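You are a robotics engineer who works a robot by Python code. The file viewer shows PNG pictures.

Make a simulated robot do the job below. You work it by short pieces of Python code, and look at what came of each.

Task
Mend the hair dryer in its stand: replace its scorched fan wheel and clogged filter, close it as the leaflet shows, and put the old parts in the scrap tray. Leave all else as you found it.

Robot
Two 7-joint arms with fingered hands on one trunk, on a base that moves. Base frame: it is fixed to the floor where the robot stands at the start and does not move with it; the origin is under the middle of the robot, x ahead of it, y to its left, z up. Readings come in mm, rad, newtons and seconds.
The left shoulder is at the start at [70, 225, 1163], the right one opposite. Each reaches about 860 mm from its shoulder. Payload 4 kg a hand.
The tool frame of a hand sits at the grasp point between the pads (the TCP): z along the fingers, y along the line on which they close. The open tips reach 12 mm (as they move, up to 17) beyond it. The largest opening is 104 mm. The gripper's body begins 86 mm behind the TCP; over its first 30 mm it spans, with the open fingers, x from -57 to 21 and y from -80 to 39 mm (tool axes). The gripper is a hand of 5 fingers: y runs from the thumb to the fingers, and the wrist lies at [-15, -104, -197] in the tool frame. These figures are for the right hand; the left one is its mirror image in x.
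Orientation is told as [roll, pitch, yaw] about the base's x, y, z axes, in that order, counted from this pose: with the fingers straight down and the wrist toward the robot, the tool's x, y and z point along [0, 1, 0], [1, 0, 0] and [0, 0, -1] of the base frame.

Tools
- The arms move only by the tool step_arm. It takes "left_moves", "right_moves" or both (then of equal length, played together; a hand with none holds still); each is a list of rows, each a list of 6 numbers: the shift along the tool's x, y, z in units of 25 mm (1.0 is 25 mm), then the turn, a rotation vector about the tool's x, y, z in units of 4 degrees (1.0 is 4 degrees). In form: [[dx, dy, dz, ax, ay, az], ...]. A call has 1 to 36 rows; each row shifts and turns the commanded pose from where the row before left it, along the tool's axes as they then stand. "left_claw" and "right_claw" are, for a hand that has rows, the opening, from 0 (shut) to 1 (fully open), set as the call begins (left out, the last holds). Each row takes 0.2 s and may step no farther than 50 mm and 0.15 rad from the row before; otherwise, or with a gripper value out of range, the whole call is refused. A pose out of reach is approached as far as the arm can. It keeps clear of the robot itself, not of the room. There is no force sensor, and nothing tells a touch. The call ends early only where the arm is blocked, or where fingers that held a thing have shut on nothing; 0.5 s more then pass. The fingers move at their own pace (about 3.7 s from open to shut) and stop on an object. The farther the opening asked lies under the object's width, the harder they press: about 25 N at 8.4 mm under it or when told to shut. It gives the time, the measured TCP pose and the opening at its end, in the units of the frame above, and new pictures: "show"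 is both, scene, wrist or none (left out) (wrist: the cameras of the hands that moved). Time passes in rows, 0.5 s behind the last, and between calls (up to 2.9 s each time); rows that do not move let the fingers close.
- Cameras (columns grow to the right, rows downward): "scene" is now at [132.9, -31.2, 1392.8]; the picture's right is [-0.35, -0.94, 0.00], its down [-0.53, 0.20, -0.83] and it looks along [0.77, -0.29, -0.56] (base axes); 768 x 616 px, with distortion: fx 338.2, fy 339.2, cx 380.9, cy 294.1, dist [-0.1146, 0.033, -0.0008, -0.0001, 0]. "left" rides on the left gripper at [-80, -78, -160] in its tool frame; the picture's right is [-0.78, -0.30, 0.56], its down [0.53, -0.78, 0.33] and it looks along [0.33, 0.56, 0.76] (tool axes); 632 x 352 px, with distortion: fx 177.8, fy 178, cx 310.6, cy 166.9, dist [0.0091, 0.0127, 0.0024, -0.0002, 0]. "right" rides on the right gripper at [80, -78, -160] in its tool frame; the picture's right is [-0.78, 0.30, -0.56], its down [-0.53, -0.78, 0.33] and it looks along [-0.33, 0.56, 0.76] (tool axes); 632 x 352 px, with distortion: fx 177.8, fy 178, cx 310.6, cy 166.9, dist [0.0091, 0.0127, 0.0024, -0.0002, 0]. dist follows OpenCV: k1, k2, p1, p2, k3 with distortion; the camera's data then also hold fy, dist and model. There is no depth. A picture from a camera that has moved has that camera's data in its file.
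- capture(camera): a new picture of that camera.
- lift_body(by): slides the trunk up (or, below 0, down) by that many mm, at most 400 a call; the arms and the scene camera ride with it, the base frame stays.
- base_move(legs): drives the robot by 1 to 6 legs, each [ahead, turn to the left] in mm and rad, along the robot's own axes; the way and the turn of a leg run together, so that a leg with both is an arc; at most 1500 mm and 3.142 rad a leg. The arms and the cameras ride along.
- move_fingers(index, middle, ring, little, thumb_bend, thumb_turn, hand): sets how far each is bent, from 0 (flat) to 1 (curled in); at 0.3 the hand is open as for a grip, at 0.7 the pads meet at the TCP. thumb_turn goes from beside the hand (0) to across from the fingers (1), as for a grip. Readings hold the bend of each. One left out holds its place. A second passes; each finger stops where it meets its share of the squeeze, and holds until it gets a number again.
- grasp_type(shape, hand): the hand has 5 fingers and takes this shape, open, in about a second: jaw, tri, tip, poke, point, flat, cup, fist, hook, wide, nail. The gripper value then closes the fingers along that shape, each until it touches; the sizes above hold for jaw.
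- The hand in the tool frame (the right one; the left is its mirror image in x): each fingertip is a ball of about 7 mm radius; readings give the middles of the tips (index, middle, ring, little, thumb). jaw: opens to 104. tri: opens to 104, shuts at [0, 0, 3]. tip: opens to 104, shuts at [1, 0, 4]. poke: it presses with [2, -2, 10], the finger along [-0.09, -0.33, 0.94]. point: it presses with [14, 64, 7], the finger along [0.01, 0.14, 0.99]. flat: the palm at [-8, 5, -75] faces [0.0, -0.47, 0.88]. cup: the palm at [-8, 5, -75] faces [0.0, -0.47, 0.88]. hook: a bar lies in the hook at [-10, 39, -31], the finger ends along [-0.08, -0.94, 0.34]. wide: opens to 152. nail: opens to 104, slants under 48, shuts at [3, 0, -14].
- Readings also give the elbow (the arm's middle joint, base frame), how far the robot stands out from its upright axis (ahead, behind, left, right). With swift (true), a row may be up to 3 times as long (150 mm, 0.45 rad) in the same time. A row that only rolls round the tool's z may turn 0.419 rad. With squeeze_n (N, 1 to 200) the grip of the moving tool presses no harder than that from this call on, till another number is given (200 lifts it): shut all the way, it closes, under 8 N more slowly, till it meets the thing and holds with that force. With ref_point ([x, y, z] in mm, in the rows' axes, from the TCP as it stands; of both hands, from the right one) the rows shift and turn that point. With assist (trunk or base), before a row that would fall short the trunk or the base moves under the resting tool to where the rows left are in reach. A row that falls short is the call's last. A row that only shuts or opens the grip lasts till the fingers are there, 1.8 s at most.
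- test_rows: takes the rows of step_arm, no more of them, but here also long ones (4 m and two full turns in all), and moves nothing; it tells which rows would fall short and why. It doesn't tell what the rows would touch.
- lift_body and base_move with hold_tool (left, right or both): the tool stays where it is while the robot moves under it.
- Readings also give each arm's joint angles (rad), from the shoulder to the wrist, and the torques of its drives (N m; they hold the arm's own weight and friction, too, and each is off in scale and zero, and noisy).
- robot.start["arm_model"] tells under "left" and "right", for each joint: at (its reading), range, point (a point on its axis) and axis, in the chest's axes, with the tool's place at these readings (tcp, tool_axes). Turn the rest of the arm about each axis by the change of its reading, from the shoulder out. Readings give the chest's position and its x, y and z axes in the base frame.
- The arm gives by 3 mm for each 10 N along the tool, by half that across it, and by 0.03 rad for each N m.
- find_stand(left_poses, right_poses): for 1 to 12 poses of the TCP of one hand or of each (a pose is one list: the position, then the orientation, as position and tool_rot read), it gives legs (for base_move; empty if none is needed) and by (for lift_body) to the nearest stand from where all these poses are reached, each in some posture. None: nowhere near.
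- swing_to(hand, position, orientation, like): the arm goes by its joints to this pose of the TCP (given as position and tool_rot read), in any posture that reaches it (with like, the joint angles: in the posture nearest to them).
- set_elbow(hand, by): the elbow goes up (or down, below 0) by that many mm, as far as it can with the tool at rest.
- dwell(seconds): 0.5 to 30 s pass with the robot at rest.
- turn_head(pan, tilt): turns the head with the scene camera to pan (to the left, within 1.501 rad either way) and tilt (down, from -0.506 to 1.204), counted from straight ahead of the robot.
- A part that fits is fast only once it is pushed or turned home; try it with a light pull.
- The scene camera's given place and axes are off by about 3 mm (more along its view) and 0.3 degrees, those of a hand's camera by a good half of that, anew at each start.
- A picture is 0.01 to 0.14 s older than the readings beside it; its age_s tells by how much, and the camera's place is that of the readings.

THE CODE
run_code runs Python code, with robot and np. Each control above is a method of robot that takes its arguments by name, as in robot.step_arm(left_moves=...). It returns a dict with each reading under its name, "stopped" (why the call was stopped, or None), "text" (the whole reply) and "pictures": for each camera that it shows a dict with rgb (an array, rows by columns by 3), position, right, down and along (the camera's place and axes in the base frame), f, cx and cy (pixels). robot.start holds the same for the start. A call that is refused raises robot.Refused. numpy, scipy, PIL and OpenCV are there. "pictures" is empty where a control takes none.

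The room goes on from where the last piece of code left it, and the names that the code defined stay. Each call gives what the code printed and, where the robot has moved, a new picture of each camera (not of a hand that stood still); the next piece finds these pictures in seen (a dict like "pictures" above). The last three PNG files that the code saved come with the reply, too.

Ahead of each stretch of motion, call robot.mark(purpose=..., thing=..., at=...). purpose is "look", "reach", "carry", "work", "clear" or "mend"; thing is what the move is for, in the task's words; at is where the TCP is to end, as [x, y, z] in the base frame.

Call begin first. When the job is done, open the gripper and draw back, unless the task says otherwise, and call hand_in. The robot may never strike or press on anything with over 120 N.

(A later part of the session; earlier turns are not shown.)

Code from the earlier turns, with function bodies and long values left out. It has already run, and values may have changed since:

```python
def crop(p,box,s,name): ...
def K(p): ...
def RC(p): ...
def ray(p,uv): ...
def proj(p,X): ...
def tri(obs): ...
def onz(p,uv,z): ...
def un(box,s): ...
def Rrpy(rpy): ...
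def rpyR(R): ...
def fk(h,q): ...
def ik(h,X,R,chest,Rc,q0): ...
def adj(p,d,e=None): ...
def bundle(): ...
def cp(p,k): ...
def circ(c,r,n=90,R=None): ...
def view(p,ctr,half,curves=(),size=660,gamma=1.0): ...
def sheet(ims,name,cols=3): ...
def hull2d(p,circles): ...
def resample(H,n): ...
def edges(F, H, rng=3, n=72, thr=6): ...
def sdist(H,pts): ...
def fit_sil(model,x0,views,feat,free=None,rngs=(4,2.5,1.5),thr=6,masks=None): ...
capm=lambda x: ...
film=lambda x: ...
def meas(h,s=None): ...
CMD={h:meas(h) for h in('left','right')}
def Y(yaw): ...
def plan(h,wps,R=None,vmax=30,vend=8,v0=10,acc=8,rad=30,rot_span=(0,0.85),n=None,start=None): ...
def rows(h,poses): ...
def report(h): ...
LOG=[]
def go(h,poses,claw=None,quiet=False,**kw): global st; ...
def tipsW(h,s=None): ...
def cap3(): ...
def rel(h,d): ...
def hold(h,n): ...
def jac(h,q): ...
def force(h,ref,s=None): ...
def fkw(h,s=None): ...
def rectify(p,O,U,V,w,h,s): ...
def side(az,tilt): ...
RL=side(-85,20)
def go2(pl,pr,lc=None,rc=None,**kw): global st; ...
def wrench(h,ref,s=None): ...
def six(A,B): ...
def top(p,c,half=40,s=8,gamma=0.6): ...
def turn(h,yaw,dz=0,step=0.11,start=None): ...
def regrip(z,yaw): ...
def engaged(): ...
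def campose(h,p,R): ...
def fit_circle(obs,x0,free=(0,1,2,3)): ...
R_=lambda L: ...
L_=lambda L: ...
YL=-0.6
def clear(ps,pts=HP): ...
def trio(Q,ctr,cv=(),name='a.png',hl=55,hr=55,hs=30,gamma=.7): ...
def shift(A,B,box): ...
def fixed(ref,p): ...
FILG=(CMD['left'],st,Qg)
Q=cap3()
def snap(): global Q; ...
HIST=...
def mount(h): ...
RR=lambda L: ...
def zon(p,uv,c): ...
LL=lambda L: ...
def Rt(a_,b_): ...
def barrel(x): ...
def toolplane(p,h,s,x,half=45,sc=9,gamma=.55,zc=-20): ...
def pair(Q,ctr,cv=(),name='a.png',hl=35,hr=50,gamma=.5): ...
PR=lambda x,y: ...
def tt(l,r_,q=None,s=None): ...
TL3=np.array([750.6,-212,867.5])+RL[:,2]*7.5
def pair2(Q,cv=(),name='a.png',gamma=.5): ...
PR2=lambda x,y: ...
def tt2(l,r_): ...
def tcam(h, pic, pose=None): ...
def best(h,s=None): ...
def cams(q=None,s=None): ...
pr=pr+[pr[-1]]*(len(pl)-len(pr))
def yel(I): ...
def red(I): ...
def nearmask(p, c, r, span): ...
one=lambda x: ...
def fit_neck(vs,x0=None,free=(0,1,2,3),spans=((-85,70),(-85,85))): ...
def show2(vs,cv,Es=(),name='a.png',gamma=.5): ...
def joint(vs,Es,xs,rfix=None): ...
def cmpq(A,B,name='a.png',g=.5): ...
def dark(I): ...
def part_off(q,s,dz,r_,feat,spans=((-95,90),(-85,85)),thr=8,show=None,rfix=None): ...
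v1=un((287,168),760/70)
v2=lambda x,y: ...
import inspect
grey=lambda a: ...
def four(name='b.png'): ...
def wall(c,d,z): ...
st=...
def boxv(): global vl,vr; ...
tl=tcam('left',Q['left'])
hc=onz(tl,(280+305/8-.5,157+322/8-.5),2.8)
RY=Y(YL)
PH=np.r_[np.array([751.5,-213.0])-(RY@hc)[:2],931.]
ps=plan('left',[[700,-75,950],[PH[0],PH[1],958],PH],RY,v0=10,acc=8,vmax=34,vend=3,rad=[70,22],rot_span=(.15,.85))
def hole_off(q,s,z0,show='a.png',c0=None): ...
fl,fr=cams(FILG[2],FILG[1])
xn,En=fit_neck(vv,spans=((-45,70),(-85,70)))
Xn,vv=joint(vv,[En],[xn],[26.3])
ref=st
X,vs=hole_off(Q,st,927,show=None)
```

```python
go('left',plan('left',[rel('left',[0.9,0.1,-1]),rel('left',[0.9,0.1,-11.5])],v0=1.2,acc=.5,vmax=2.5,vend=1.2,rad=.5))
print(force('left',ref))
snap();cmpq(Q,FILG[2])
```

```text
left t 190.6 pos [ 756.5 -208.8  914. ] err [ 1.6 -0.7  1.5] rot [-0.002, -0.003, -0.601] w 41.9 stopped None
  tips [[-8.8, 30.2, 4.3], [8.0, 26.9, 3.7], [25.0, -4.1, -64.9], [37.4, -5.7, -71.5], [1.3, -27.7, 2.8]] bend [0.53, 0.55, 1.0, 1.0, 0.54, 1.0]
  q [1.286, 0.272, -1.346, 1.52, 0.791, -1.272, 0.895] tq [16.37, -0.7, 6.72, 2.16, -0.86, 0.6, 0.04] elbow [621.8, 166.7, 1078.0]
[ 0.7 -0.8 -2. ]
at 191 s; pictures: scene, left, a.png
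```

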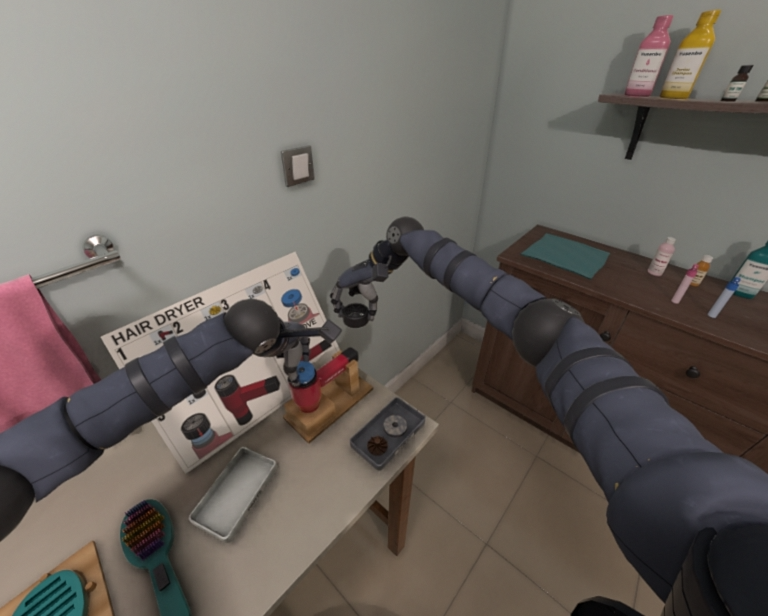

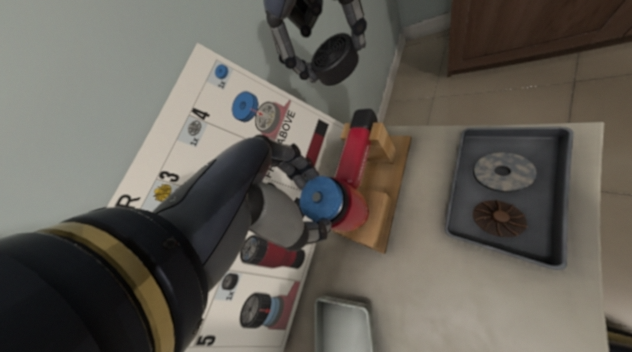

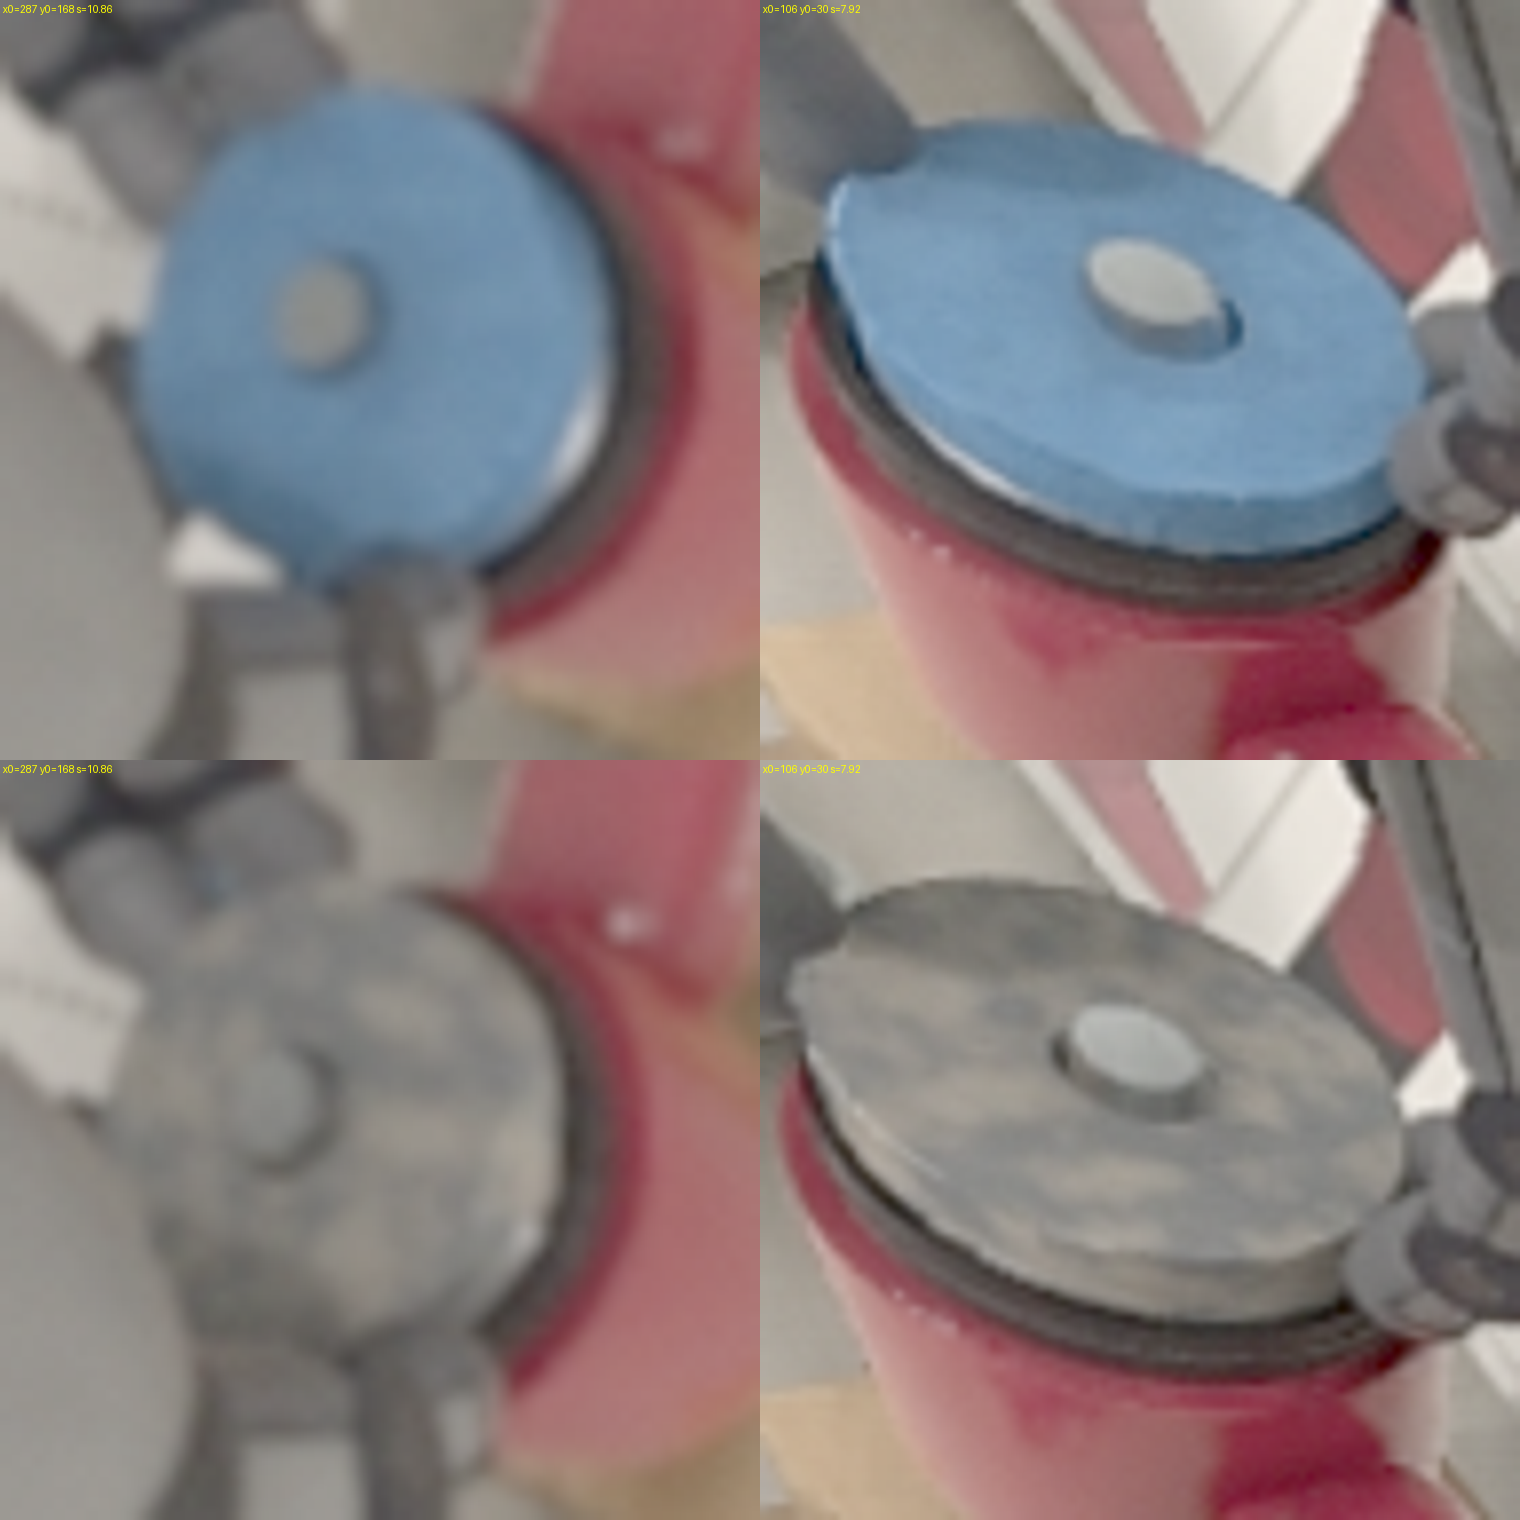

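```python
robot.mark(purpose="work",thing="new filter",at=rel('left',[-1.5,-0.4,-2.5]).round(1).tolist())
go('left',plan('left',[rel('left',[-1.5,-0.4,0]),rel('left',[-1.5,-0.4,-2.5])],v0=1,acc=.3,vmax=1.2,vend=.8,rad=.3))
print(force('left',ref))
snap();cmpq(Q,FILG[2])
```

```text
left t 191.5 pos [ 753.3 -207.5  912.7] err [-0.1  1.   2.7] rot [-0.002, -0.005, -0.601] w 41.9 stopped None
  tips [[-9.3, 28.8, 4.7], [8.0, 26.9, 3.7], [25.0, -4.1, -64.9], [37.4, -5.7, -71.5], [1.3, -27.7, 2.8]] bend [0.53, 0.55, 1.0, 1.0, 0.54, 1.0]
  q [1.283, 0.271, -1.346, 1.524, 0.785, -1.274, 0.901] tq [14.56, -1.42, 5.48, 2.33, -0.46, 0.52, 0.04] elbow [621.7, 168.4, 1075.3]
[-0.3 -1.5 -5. ]
at 191 s; pictures: scene, a.png
```

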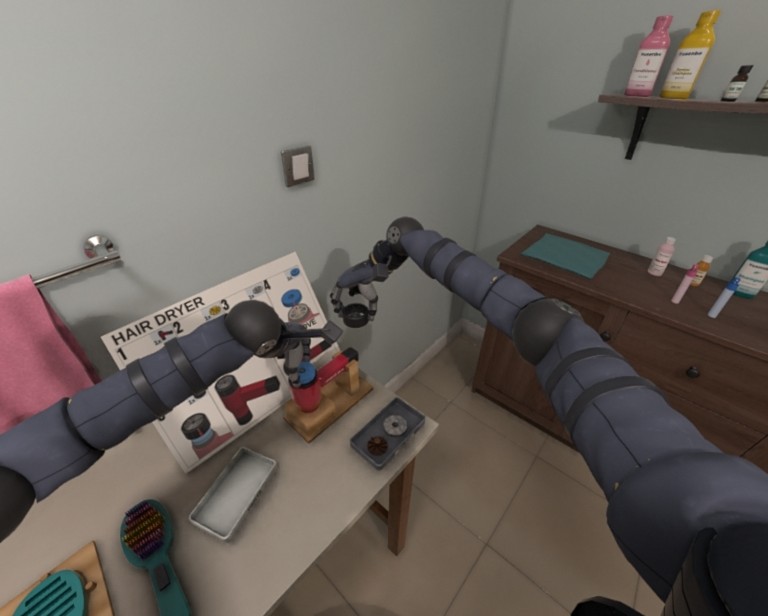

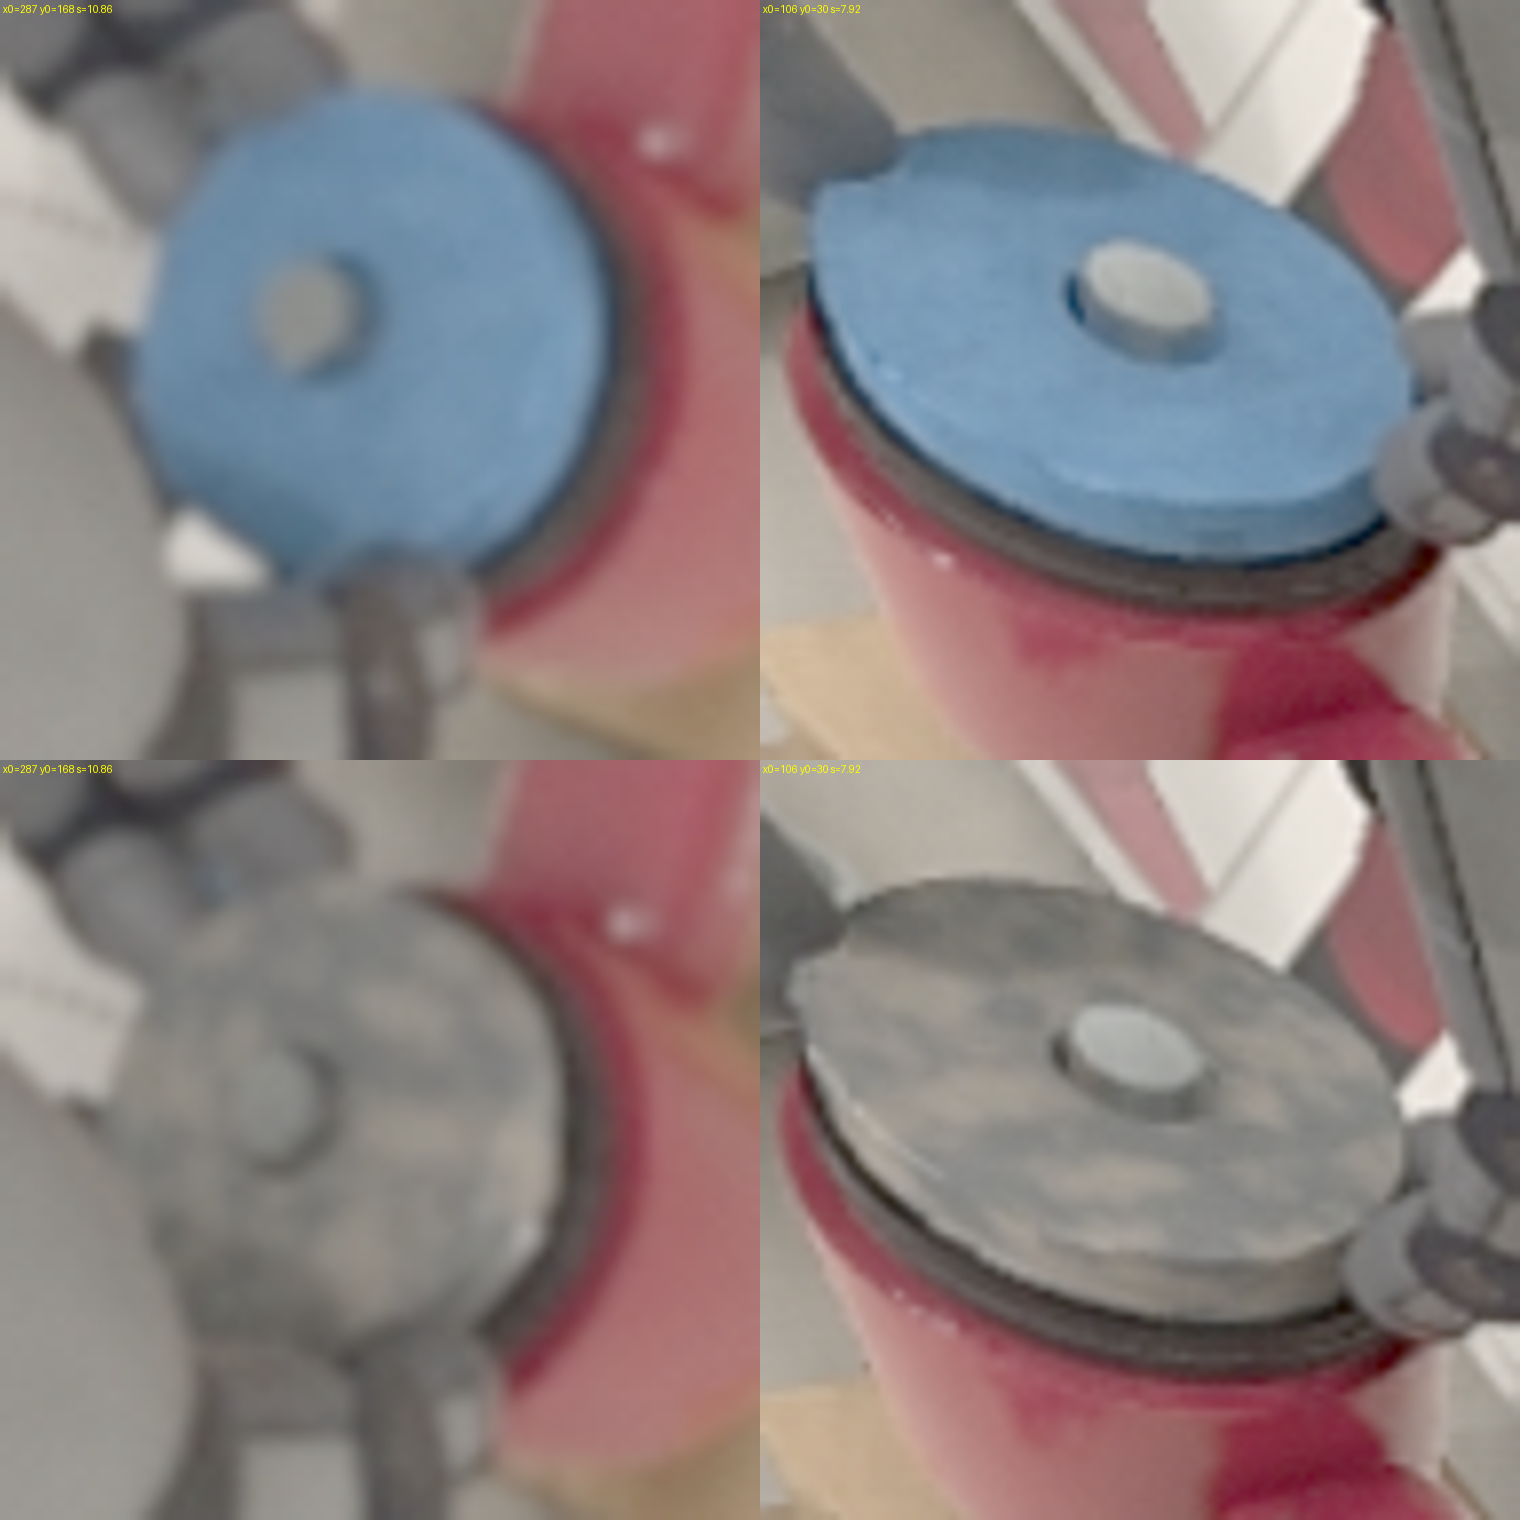

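```python
print(RL.round(3),TL3,rpyR(RL))
s0=(rel('left',[0,0,2.5]),CMD['left'][1])
pre=TL3-RL[:,2]*58+[0,0,10];print(pre)
pl=plan('left',[s0[0]+[0,1,30],[748,-172,946],pre,TL3],RL,start=s0,v0=5,acc=5,vmax=22,vend=4,rad=[14,25,25],rot_span=(0.12,0.75))
tp=np.array([[-8.5,43,4],[9,43,4],[0,-44,3],[-8.5,55,-25],[9,55,-25],[0,-52,-25],[25,-6,-58],[37,-7,-65],[25,25,-45],[40,22,-52]],float)
print(len(pl))
for p,R in pl:
    X=p+tp@R.T;dr=np.linalg.norm(X[:,:2]-[751,-212],axis=1)-29;dz=X[:,2]-913
    d=np.where((dr>0)&(dz>0),np.hypot(dr,dz),np.maximum(dr,dz))-7
    print(p.round(),d.round().astype(int),'wrist',(p+R@[15,-104,-197]).round(),'cam',(p+R@[-80,-78,-160]).round())
print(clear(pl))
print(robot.test_rows(left_moves=rows('left',[s0]+pl))['text'])
# earlier proven passes
for h,c,s in LOG:
    if h=='left' and np.linalg.norm(c[0]-TL3)<3: print(s['time_s'],c[0],s['left_position'],s['left_width'],s['left_fingertips'],s['left_joint angles'])
```

```text
[[-0.03   0.996  0.082]
 [ 0.341  0.087 -0.936]
 [-0.94   0.    -0.342]] [ 751.21424706 -219.02087605  864.93484893] [-1.22173048  0.          0.08726646]
[ 746.46406978 -164.72610126  894.77201724]
26
[ 753. -208.  914.] [ 7  9  8 30 31 28 52 60 40 50] wrist [ 676. -137. 1111.] cam [ 644. -230. 1074.]
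[ 753. -208.  917.] [ 7  9  8 32 33 31 55 64 43 53] wrist [ 676. -137. 1114.] cam [ 644. -230. 1077.]
[ 753. -208.  922.] [ 8 10 10 36 37 35 60 69 48 58] wrist [ 676. -137. 1119.] cam [ 644. -230. 1082.]
[ 753. -208.  929.] [11 13 13 42 42 40 67 75 55 64] wrist [ 676. -135. 1125.] cam [ 644. -229. 1089.]
[ 753. -206.  936.] [17 18 18 48 48 46 73 81 61 70] wrist [ 676. -128. 1131.] cam [ 646. -224. 1098.]
[ 753. -202.  941.] [21 22 24 53 53 52 77 86 66 75] wrist [ 676. -115. 1133.] cam [ 648. -213. 1106.]
[ 752. -195.  944.] [24 24 28 55 55 56 79 88 68 77] wrist [ 676.  -98. 1130.] cam [ 650. -198. 1111.]
[ 750. -188.  944.] [26 25 32 57 56 59 81 90 69 79] wrist [ 674.  -78. 1123.] cam [ 653. -181. 1113.]
[ 749. -181.  943.] [27 25 35 57 56 61 81 91 69 79] wrist [ 672.  -58. 1113.] cam [ 656. -162. 1113.]
[ 748. -175.  939.] [25 23 35 55 55 61 80 90 68 78] wrist [ 669.  -39. 1097.] cam [ 658. -143. 1109.]
[ 748. -171.  933.] [21 22 34 52 52 59 77 88 65 77] wrist [ 665.  -23. 1078.] cam [ 660. -126. 1101.]
[ 747. -169.  926.] [18 21 33 49 50 57 74 85 63 75] wrist [ 660.  -11. 1056.] cam [ 662. -110. 1091.]
[ 747. -168.  919.] [15 21 31 46 48 55 72 84 61 74] wrist [ 6.540e+02 -1.000e+00  1.034e+03] cam [ 662.  -96. 1079.]
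[ 747. -168.  911.] [14 22 30 44 48 53 71 83 61 74] wrist [ 648.    5. 1012.] cam [ 663.  -84. 1066.]
[ 747. -169.  904.] [15 23 28 43 49 51 70 82 60 74] wrist [643.   8. 991.] cam [ 662.  -75. 1053.]
[ 747. -171.  897.] [16 22 25 42 48 48 68 80 59 71] wrist [637.   8. 972.] cam [ 661.  -69. 1040.]
[ 747. -175.  892.] [15 19 21 41 47 44 64 75 55 67] wrist [633.   5. 956.] cam [ 661.  -67. 1028.]
[ 748. -181.  887.] [13 16 17 39 43 40 59 70 50 61] wrist [630.  -0. 944.] cam [ 660.  -67. 1019.]
[ 748. -187.  883.] [10 13 14 35 39 36 53 63 44 55] wrist [628.  -6. 936.] cam [ 660.  -71. 1013.]
[ 749. -193.  879.] [ 8 10 11 31 35 31 46 57 38 48] wrist [629. -13. 932.] cam [ 661.  -77. 1009.]
[ 750. -199.  876.] [ 7  8  9 28 31 28 40 51 32 42] wrist [629. -19. 929.] cam [ 661.  -84. 1006.]
[ 750. -206.  872.] [ 7  7  9 25 28 24 34 44 26 36] wrist [630. -25. 925.] cam [ 662.  -90. 1002.]
[ 751. -211.  869.] [ 7  7  8 23 25 22 28 39 21 31] wrist [630. -31. 922.] cam [662. -96. 999.]
[ 751. -215.  867.] [ 8  7  9 21 23 20 24 35 18 27] wrist [631. -35. 920.] cam [ 662. -100.  997.]
[ 751. -218.  866.] [ 8  7  9 21 22 19 22 32 15 25] wrist [631. -37. 919.] cam [ 663. -102.  995.]
[ 751. -219.  865.] [ 9  7  9 20 22 19 20 31 14 24] wrist [631. -39. 918.] cam [ 663. -103.  995.]
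[(7, 95), (7, 97), (7, 99), (10, 102), (15, 105), (19, 107), (21, 106), (22, 102), (22, 97), (21, 90), (19, 83), (15, 76), (13, 70), (13, 64), (14, 59), (15, 55), (14, 52), (12, 50), (10, 49), (8, 48), (7, 47), (6, 47), (6, 46), (3, 45), (0, 45), (-1, 45)]
every row is in reach
left fingertips at the last pose, as now bent (base frame): [[781.0, -223.0, 873.0], [778.0, -217.0, 856.0], [740.0, -150.0, 865.0], [739.0, -140.0, 855.0], [724.0, -224.0, 864.0]]
22.7 [ 752.41424706 -219.52087605  864.93484893] [753.7, -217.8, 865.9] 68.0 [[-8.7, 40.3, 4.1], [7.9, 41.4, 4.6], [25.2, -7.0, -57.2], [35.7, -9.4, -65.3], [0.0, -41.5, 2.9]] [0.298, 0.122, -0.534, 1.649, 0.248, -0.55, 1.368]
25.0 [ 752.41424706 -219.52087605  864.93484893] [752.1, -219.2, 864.1] 46.7 [[-7.8, 32.7, 3.4], [8.8, 34.1, 4.9], [25.0, -6.1, -63.3], [36.9, -6.6, -69.7], [0.2, -31.6, 3.3]] [0.298, 0.12, -0.534, 1.651, 0.246, -0.552, 1.368]
117.2 [ 751.21424706 -219.02087605  864.93484893] [751.6, -219.5, 866.0] 77.0 [[-9.3, 43.6, 4.6], [8.5, 45.5, 3.8], [24.5, -7.1, -54.6], [35.9, -9.1, -61.9], [-0.2, -46.2, 3.4]] [0.466, 0.323, -0.831, 1.653, 0.021, -0.517, 1.908]
119.9 [ 751.21424706 -219.02087605  864.93484893] [751.5, -220.0, 866.1] 46.1 [[-8.7, 31.7, 3.7], [9.5, 33.8, 3.4], [24.6, -7.2, -63.8], [36.3, -7.3, -69.3], [0.3, -31.8, 3.3]] [0.468, 0.325, -0.831, 1.655, 0.023, -0.517, 1.908]
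at 191 s; pictures: scene
```

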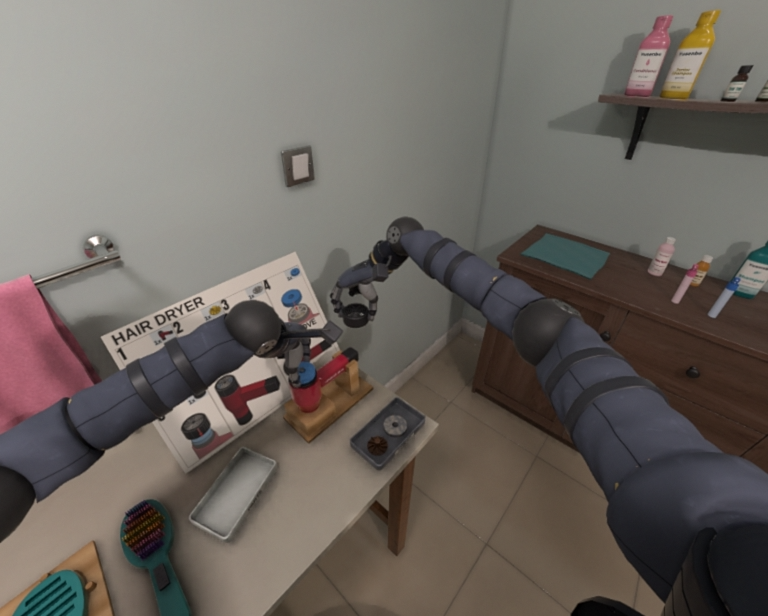

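```python
robot.mark(purpose="clear",thing="new filter",at=pl[4][0].round(1).tolist())
go('left',[s0]*3,claw=0.72,quiet=True);print(st['left_width'])
robot.mark(purpose="reach",thing="hair dryer",at=TL3.round(1).tolist())
go('left',pl)
snap()
sheet([view(Q['right'],(154,90),70,[],640,.6),view(Q['left'],(335,190),65,[],640,.6),view(Q['scene'],(315,385),50,[],640,.7)],'a.png')
print(tipsW('left').round(1))
```

```text
68.9
left t 198.1 pos [ 749.9 -218.9  866.5] err [-1.3  0.1  1.6] rot [-1.219, 0.001, 0.082] w 74.8 stopped None
  tips [[-9.7, 43.5, 4.1], [9.4, 44.3, 4.6], [25.1, -7.6, -55.0], [36.5, -8.8, -60.8], [-0.6, -46.2, 3.1]] bend [0.41, 0.41, 0.95, 0.96, 0.41, 0.99]
  q [0.452, 0.316, -0.803, 1.663, 0.056, -0.52, 1.854] tq [11.56, -0.93, 3.99, 6.72, -0.72, 1.18, -0.03] elbow [469.9, 224.4, 880.9]
[[ 793.9 -222.5  874.1]
 [ 794.1 -216.3  856. ]
 [ 737.4 -159.4  861.9]
 [ 735.4 -150.2  853.2]
 [ 704.1 -225.8  866. ]]
at 198 s; pictures: scene, left, a.png
```

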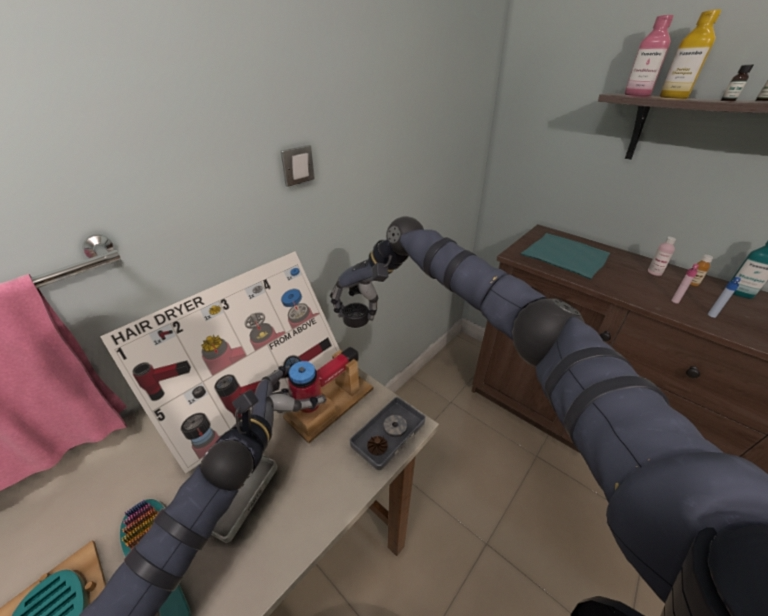

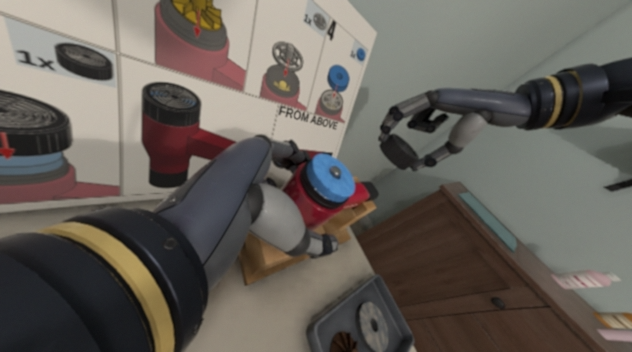

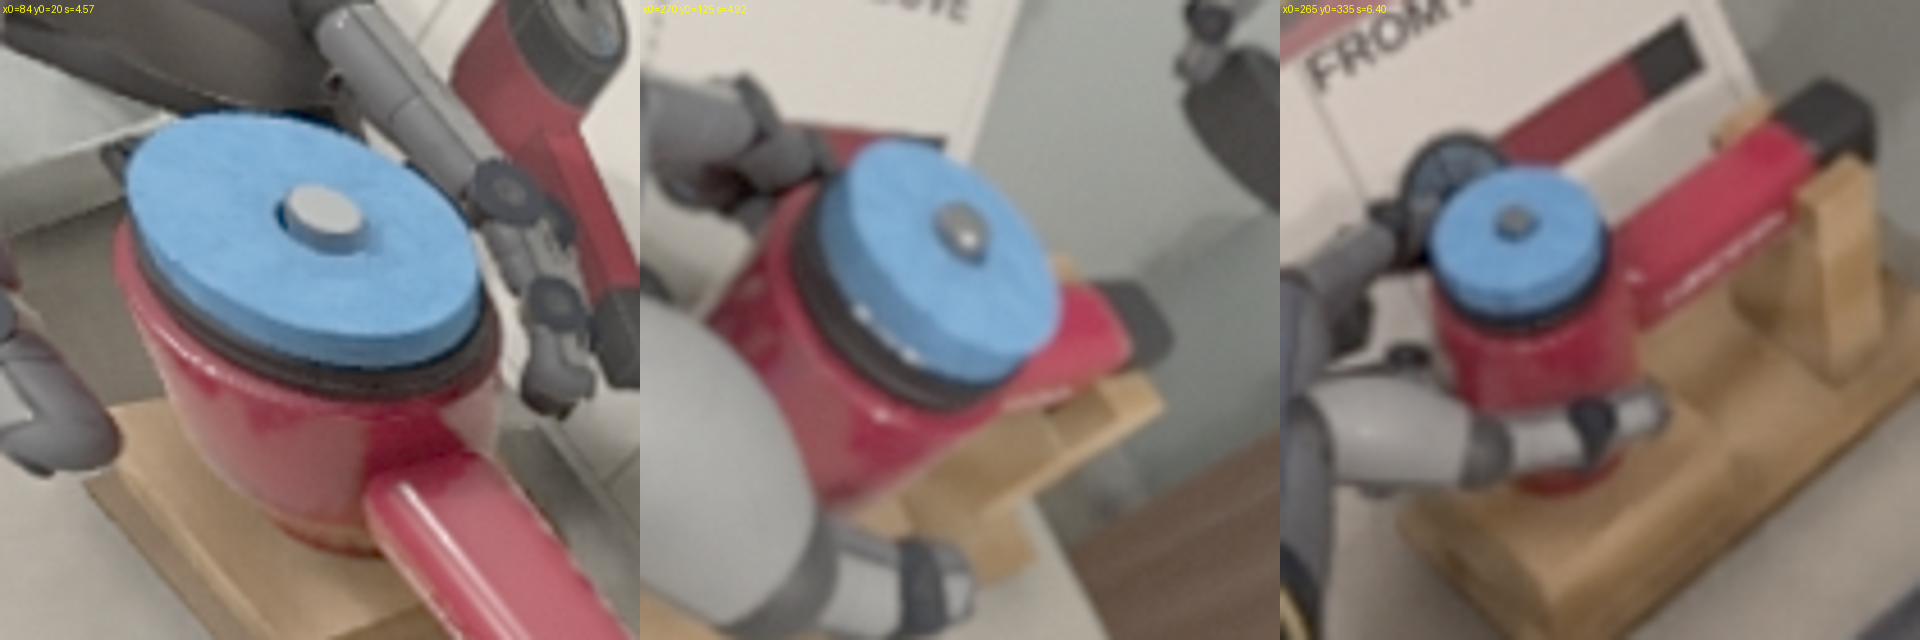

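```python
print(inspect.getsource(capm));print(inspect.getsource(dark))
for i,(q,s,c) in enumerate(HIST):
    if 40<s['time_s']<135: print(i,s['time_s'],c['right'][0].round(1),round(rpyR(c['right'][1])[2],2),s['right_position'],s['right_width'],s['left_position'])
pr=plan('right',[[795,-310,965],[752.2,-212,968],[752.2,-212,942]],Y(2.1),v0=8,acc=6,vmax=20,vend=3,rad=[40,22],rot_span=(0,.9))
print(len(pr),clear(pr))
print(robot.test_rows(right_moves=rows('right',pr))['text'])
for p,R in pr[::2]: print(p.round(),'wrist',(p+R@[-15,-104,-197]).round(),'cam',(p+R@[80,-78,-160]).round())
sheet([view(Q['right'],(300,203),45,[],640,.45),view(Q['left'],(402,152),35,[],640,.45),view(Q['scene'],(355,312),28,[],640,.5)],'a.png')
```

```text
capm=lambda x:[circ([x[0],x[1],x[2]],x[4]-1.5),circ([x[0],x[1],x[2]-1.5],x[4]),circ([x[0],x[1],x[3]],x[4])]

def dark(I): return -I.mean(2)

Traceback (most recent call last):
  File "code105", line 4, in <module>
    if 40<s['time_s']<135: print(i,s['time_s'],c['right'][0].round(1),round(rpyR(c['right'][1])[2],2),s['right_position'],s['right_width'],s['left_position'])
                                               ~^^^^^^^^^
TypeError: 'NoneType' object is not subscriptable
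at 198 s; pictures: none, as the robot has not moved
```

```python
for i,(q,s,c) in enumerate(HIST):
    if 10<s['time_s']<140: print(i,s['time_s'],s['right_position'],s['right_tool_rot'][2],s['right_width'],s['left_position'])
pr=plan('right',[[795,-310,965],[752.2,-212,968],[752.2,-212,942]],Y(2.1),v0=8,acc=6,vmax=20,vend=3,rad=[40,22],rot_span=(0,.9))
print(len(pr),clear(pr))
print(robot.test_rows(right_moves=rows('right',pr))['text'])
for p,R in pr[::2]: print(p.round(),'wrist',(p+R@[-15,-104,-197]).round(),'cam',(p+R@[80,-78,-160]).round())
sheet([view(Q['right'],(300,203),45,[],640,.45),view(Q['left'],(402,152),35,[],640,.45),view(Q['scene'],(355,312),28,[],640,.5)],'a.png')
```

```text
0 77.0 [828.8, -380.7, 924.5] 0.65 46.1 [751.5, -212.4, 911.0]
1 88.1 [828.8, -380.7, 924.4] 0.65 46.2 [752.7, -211.9, 933.2]
4 64.8 [752.3, -212.2, 915.0] 1.2 46.1 [753.2, -219.8, 862.5]
5 89.1 [828.8, -380.7, 924.4] 0.65 46.2 [750.8, -212.4, 915.3]
6 90.8 [828.8, -380.7, 924.5] 0.65 46.1 [750.7, -212.2, 913.9]
7 91.8 [828.8, -380.7, 924.5] 0.65 46.1 [750.4, -212.2, 927.6]
8 94.6 [828.8, -380.6, 924.6] 0.65 45.9 [628.2, -177.3, 778.2]
9 98.6 [828.8, -380.8, 924.4] 0.65 45.9 [751.4, -212.5, 908.8]
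10 99.9 [828.6, -380.4, 924.7] 0.65 45.9 [750.3, -212.9, 901.0]
11 101.4 [828.5, -380.6, 924.7] 0.65 45.7 [749.8, -212.9, 896.8]
12 102.7 [828.4, -381.1, 924.3] 0.65 45.7 [751.3, -213.6, 902.8]
13 107.8 [569.8, -112.8, 777.5] 0.654 45.7 [749.9, -212.7, 897.6]
14 117.2 [752.6, -211.8, 919.0] 0.651 12.7 [751.6, -219.5, 866.0]
15 119.9 [750.1, -212.0, 907.8] 0.651 12.7 [751.5, -220.0, 866.1]
16 122.9 [751.9, -209.8, 896.7] 0.652 8.3 [751.5, -219.8, 866.2]
17 124.2 [751.5, -210.8, 905.1] 0.65 8.4 [751.1, -219.5, 863.7]
18 128.0 [613.6, -290.9, 786.9] 0.652 8.4 [751.1, -219.3, 863.5]
19 138.8 [569.5, -111.3, 804.0] 0.653 76.9 [658.2, 7.6, 806.8]
19 [(112, 70), (107, 74), (100, 79), (92, 85), (79, 91), (67, 97), (56, 104), (47, 111), (41, 118), (39, 125), (39, 132), (40, 138), (40, 144), (40, 145), (40, 144), (35, 140), (26, 135), (21, 132), (20, 132)]
every row is in reach
right fingertips at the last pose, as now bent (base frame): [[729.0, -191.0, 936.0], [745.0, -182.0, 936.0], [777.0, -205.0, 1006.0], [789.0, -201.0, 1011.0], [772.0, -243.0, 937.0]]
[ 824. -376.  930.] wrist [ 751. -452. 1127.] cam [ 713. -361. 1090.]
[ 816. -358.  940.] wrist [ 752. -441. 1137.] cam [ 705. -355. 1100.]
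[ 807. -337.  951.] wrist [ 759. -430. 1148.] cam [ 696. -354. 1111.]
[ 797. -315.  959.] wrist [ 771. -417. 1156.] cam [ 693. -356. 1119.]
[ 787. -292.  964.] wrist [ 788. -397. 1161.] cam [ 697. -358. 1124.]
[ 777. -268.  966.] wrist [ 803. -370. 1163.] cam [ 706. -355. 1126.]
[ 767. -245.  967.] wrist [ 814. -339. 1164.] cam [ 715. -344. 1127.]
[ 756. -222.  966.] wrist [ 817. -308. 1163.] cam [ 720. -327. 1126.]
[ 752. -212.  950.] wrist [ 818. -294. 1147.] cam [ 723. -320. 1110.]
[ 752. -212.  942.] wrist [ 818. -294. 1139.] cam [ 723. -320. 1102.]
at 198 s; pictures: scene, a.png
```

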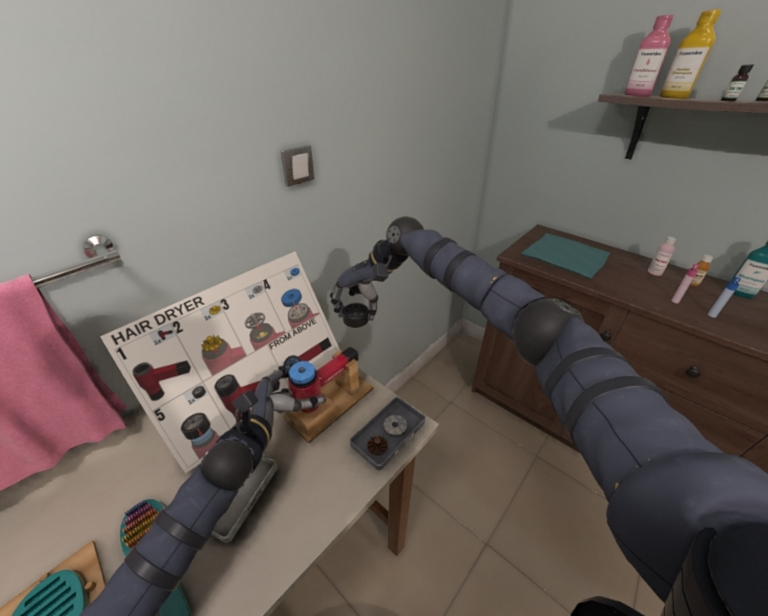

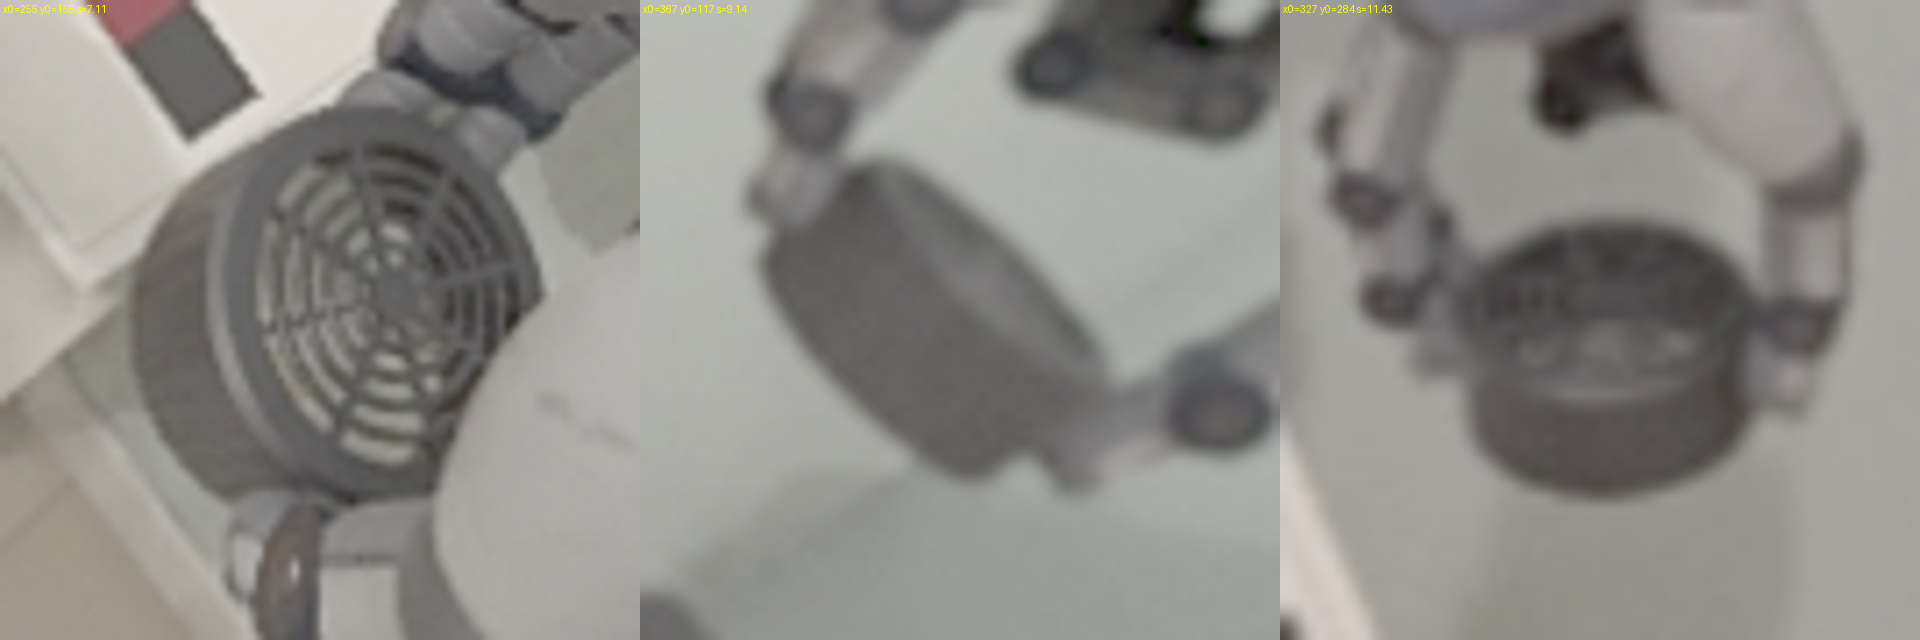

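```python
QFILNEW=Q
robot.mark(purpose="carry",thing="cap",at=[752.2,-212,914])
go2(hold('left',len(pr)),pr,lc=0)
refR=st
snap()
six(Q,HIST[4][0])
```

```text
left t 202.1 pos [ 751.2 -218.7  865.7] err [-0.   0.3  0.8] rot [-1.219, -0.001, 0.082] w 52.1 stopped None
  tips [[-9.4, 33.3, 3.8], [7.4, 34.7, 4.0], [25.7, -5.0, -64.8], [36.3, -6.1, -70.4], [-0.2, -32.9, 3.7]] bend [0.5, 0.49, 1.0, 1.0, 0.51, 1.0]
  q [0.452, 0.316, -0.805, 1.656, 0.056, -0.515, 1.852] tq [11.44, -0.45, 3.67, 6.94, -0.57, 1.03, -0.01] elbow [473.5, 225.4, 882.5]
right t 202.1 pos [ 753.5 -215.3  939.3] err [ 1.3 -3.3 -2.7] rot [0.005, 0.0, 2.1] w 49.9 stopped None
  tips [[8.5, 32.9, 4.0], [-9.4, 33.0, 4.6], [-25.1, -4.4, -66.2], [-37.4, -6.5, -70.4], [0.3, -34.0, 3.1]] bend [0.5, 0.5, 1.0, 1.0, 0.53, 1.0]
  q [1.433, 0.019, -1.147, 0.473, 1.752, -1.845, -1.833] tq [19.24, -0.08, 3.18, 3.16, 0.66, -0.12, 0.1] elbow [514.0, -329.0, 1123.8]
at 202 s; pictures: scene, right, left, a.png
```

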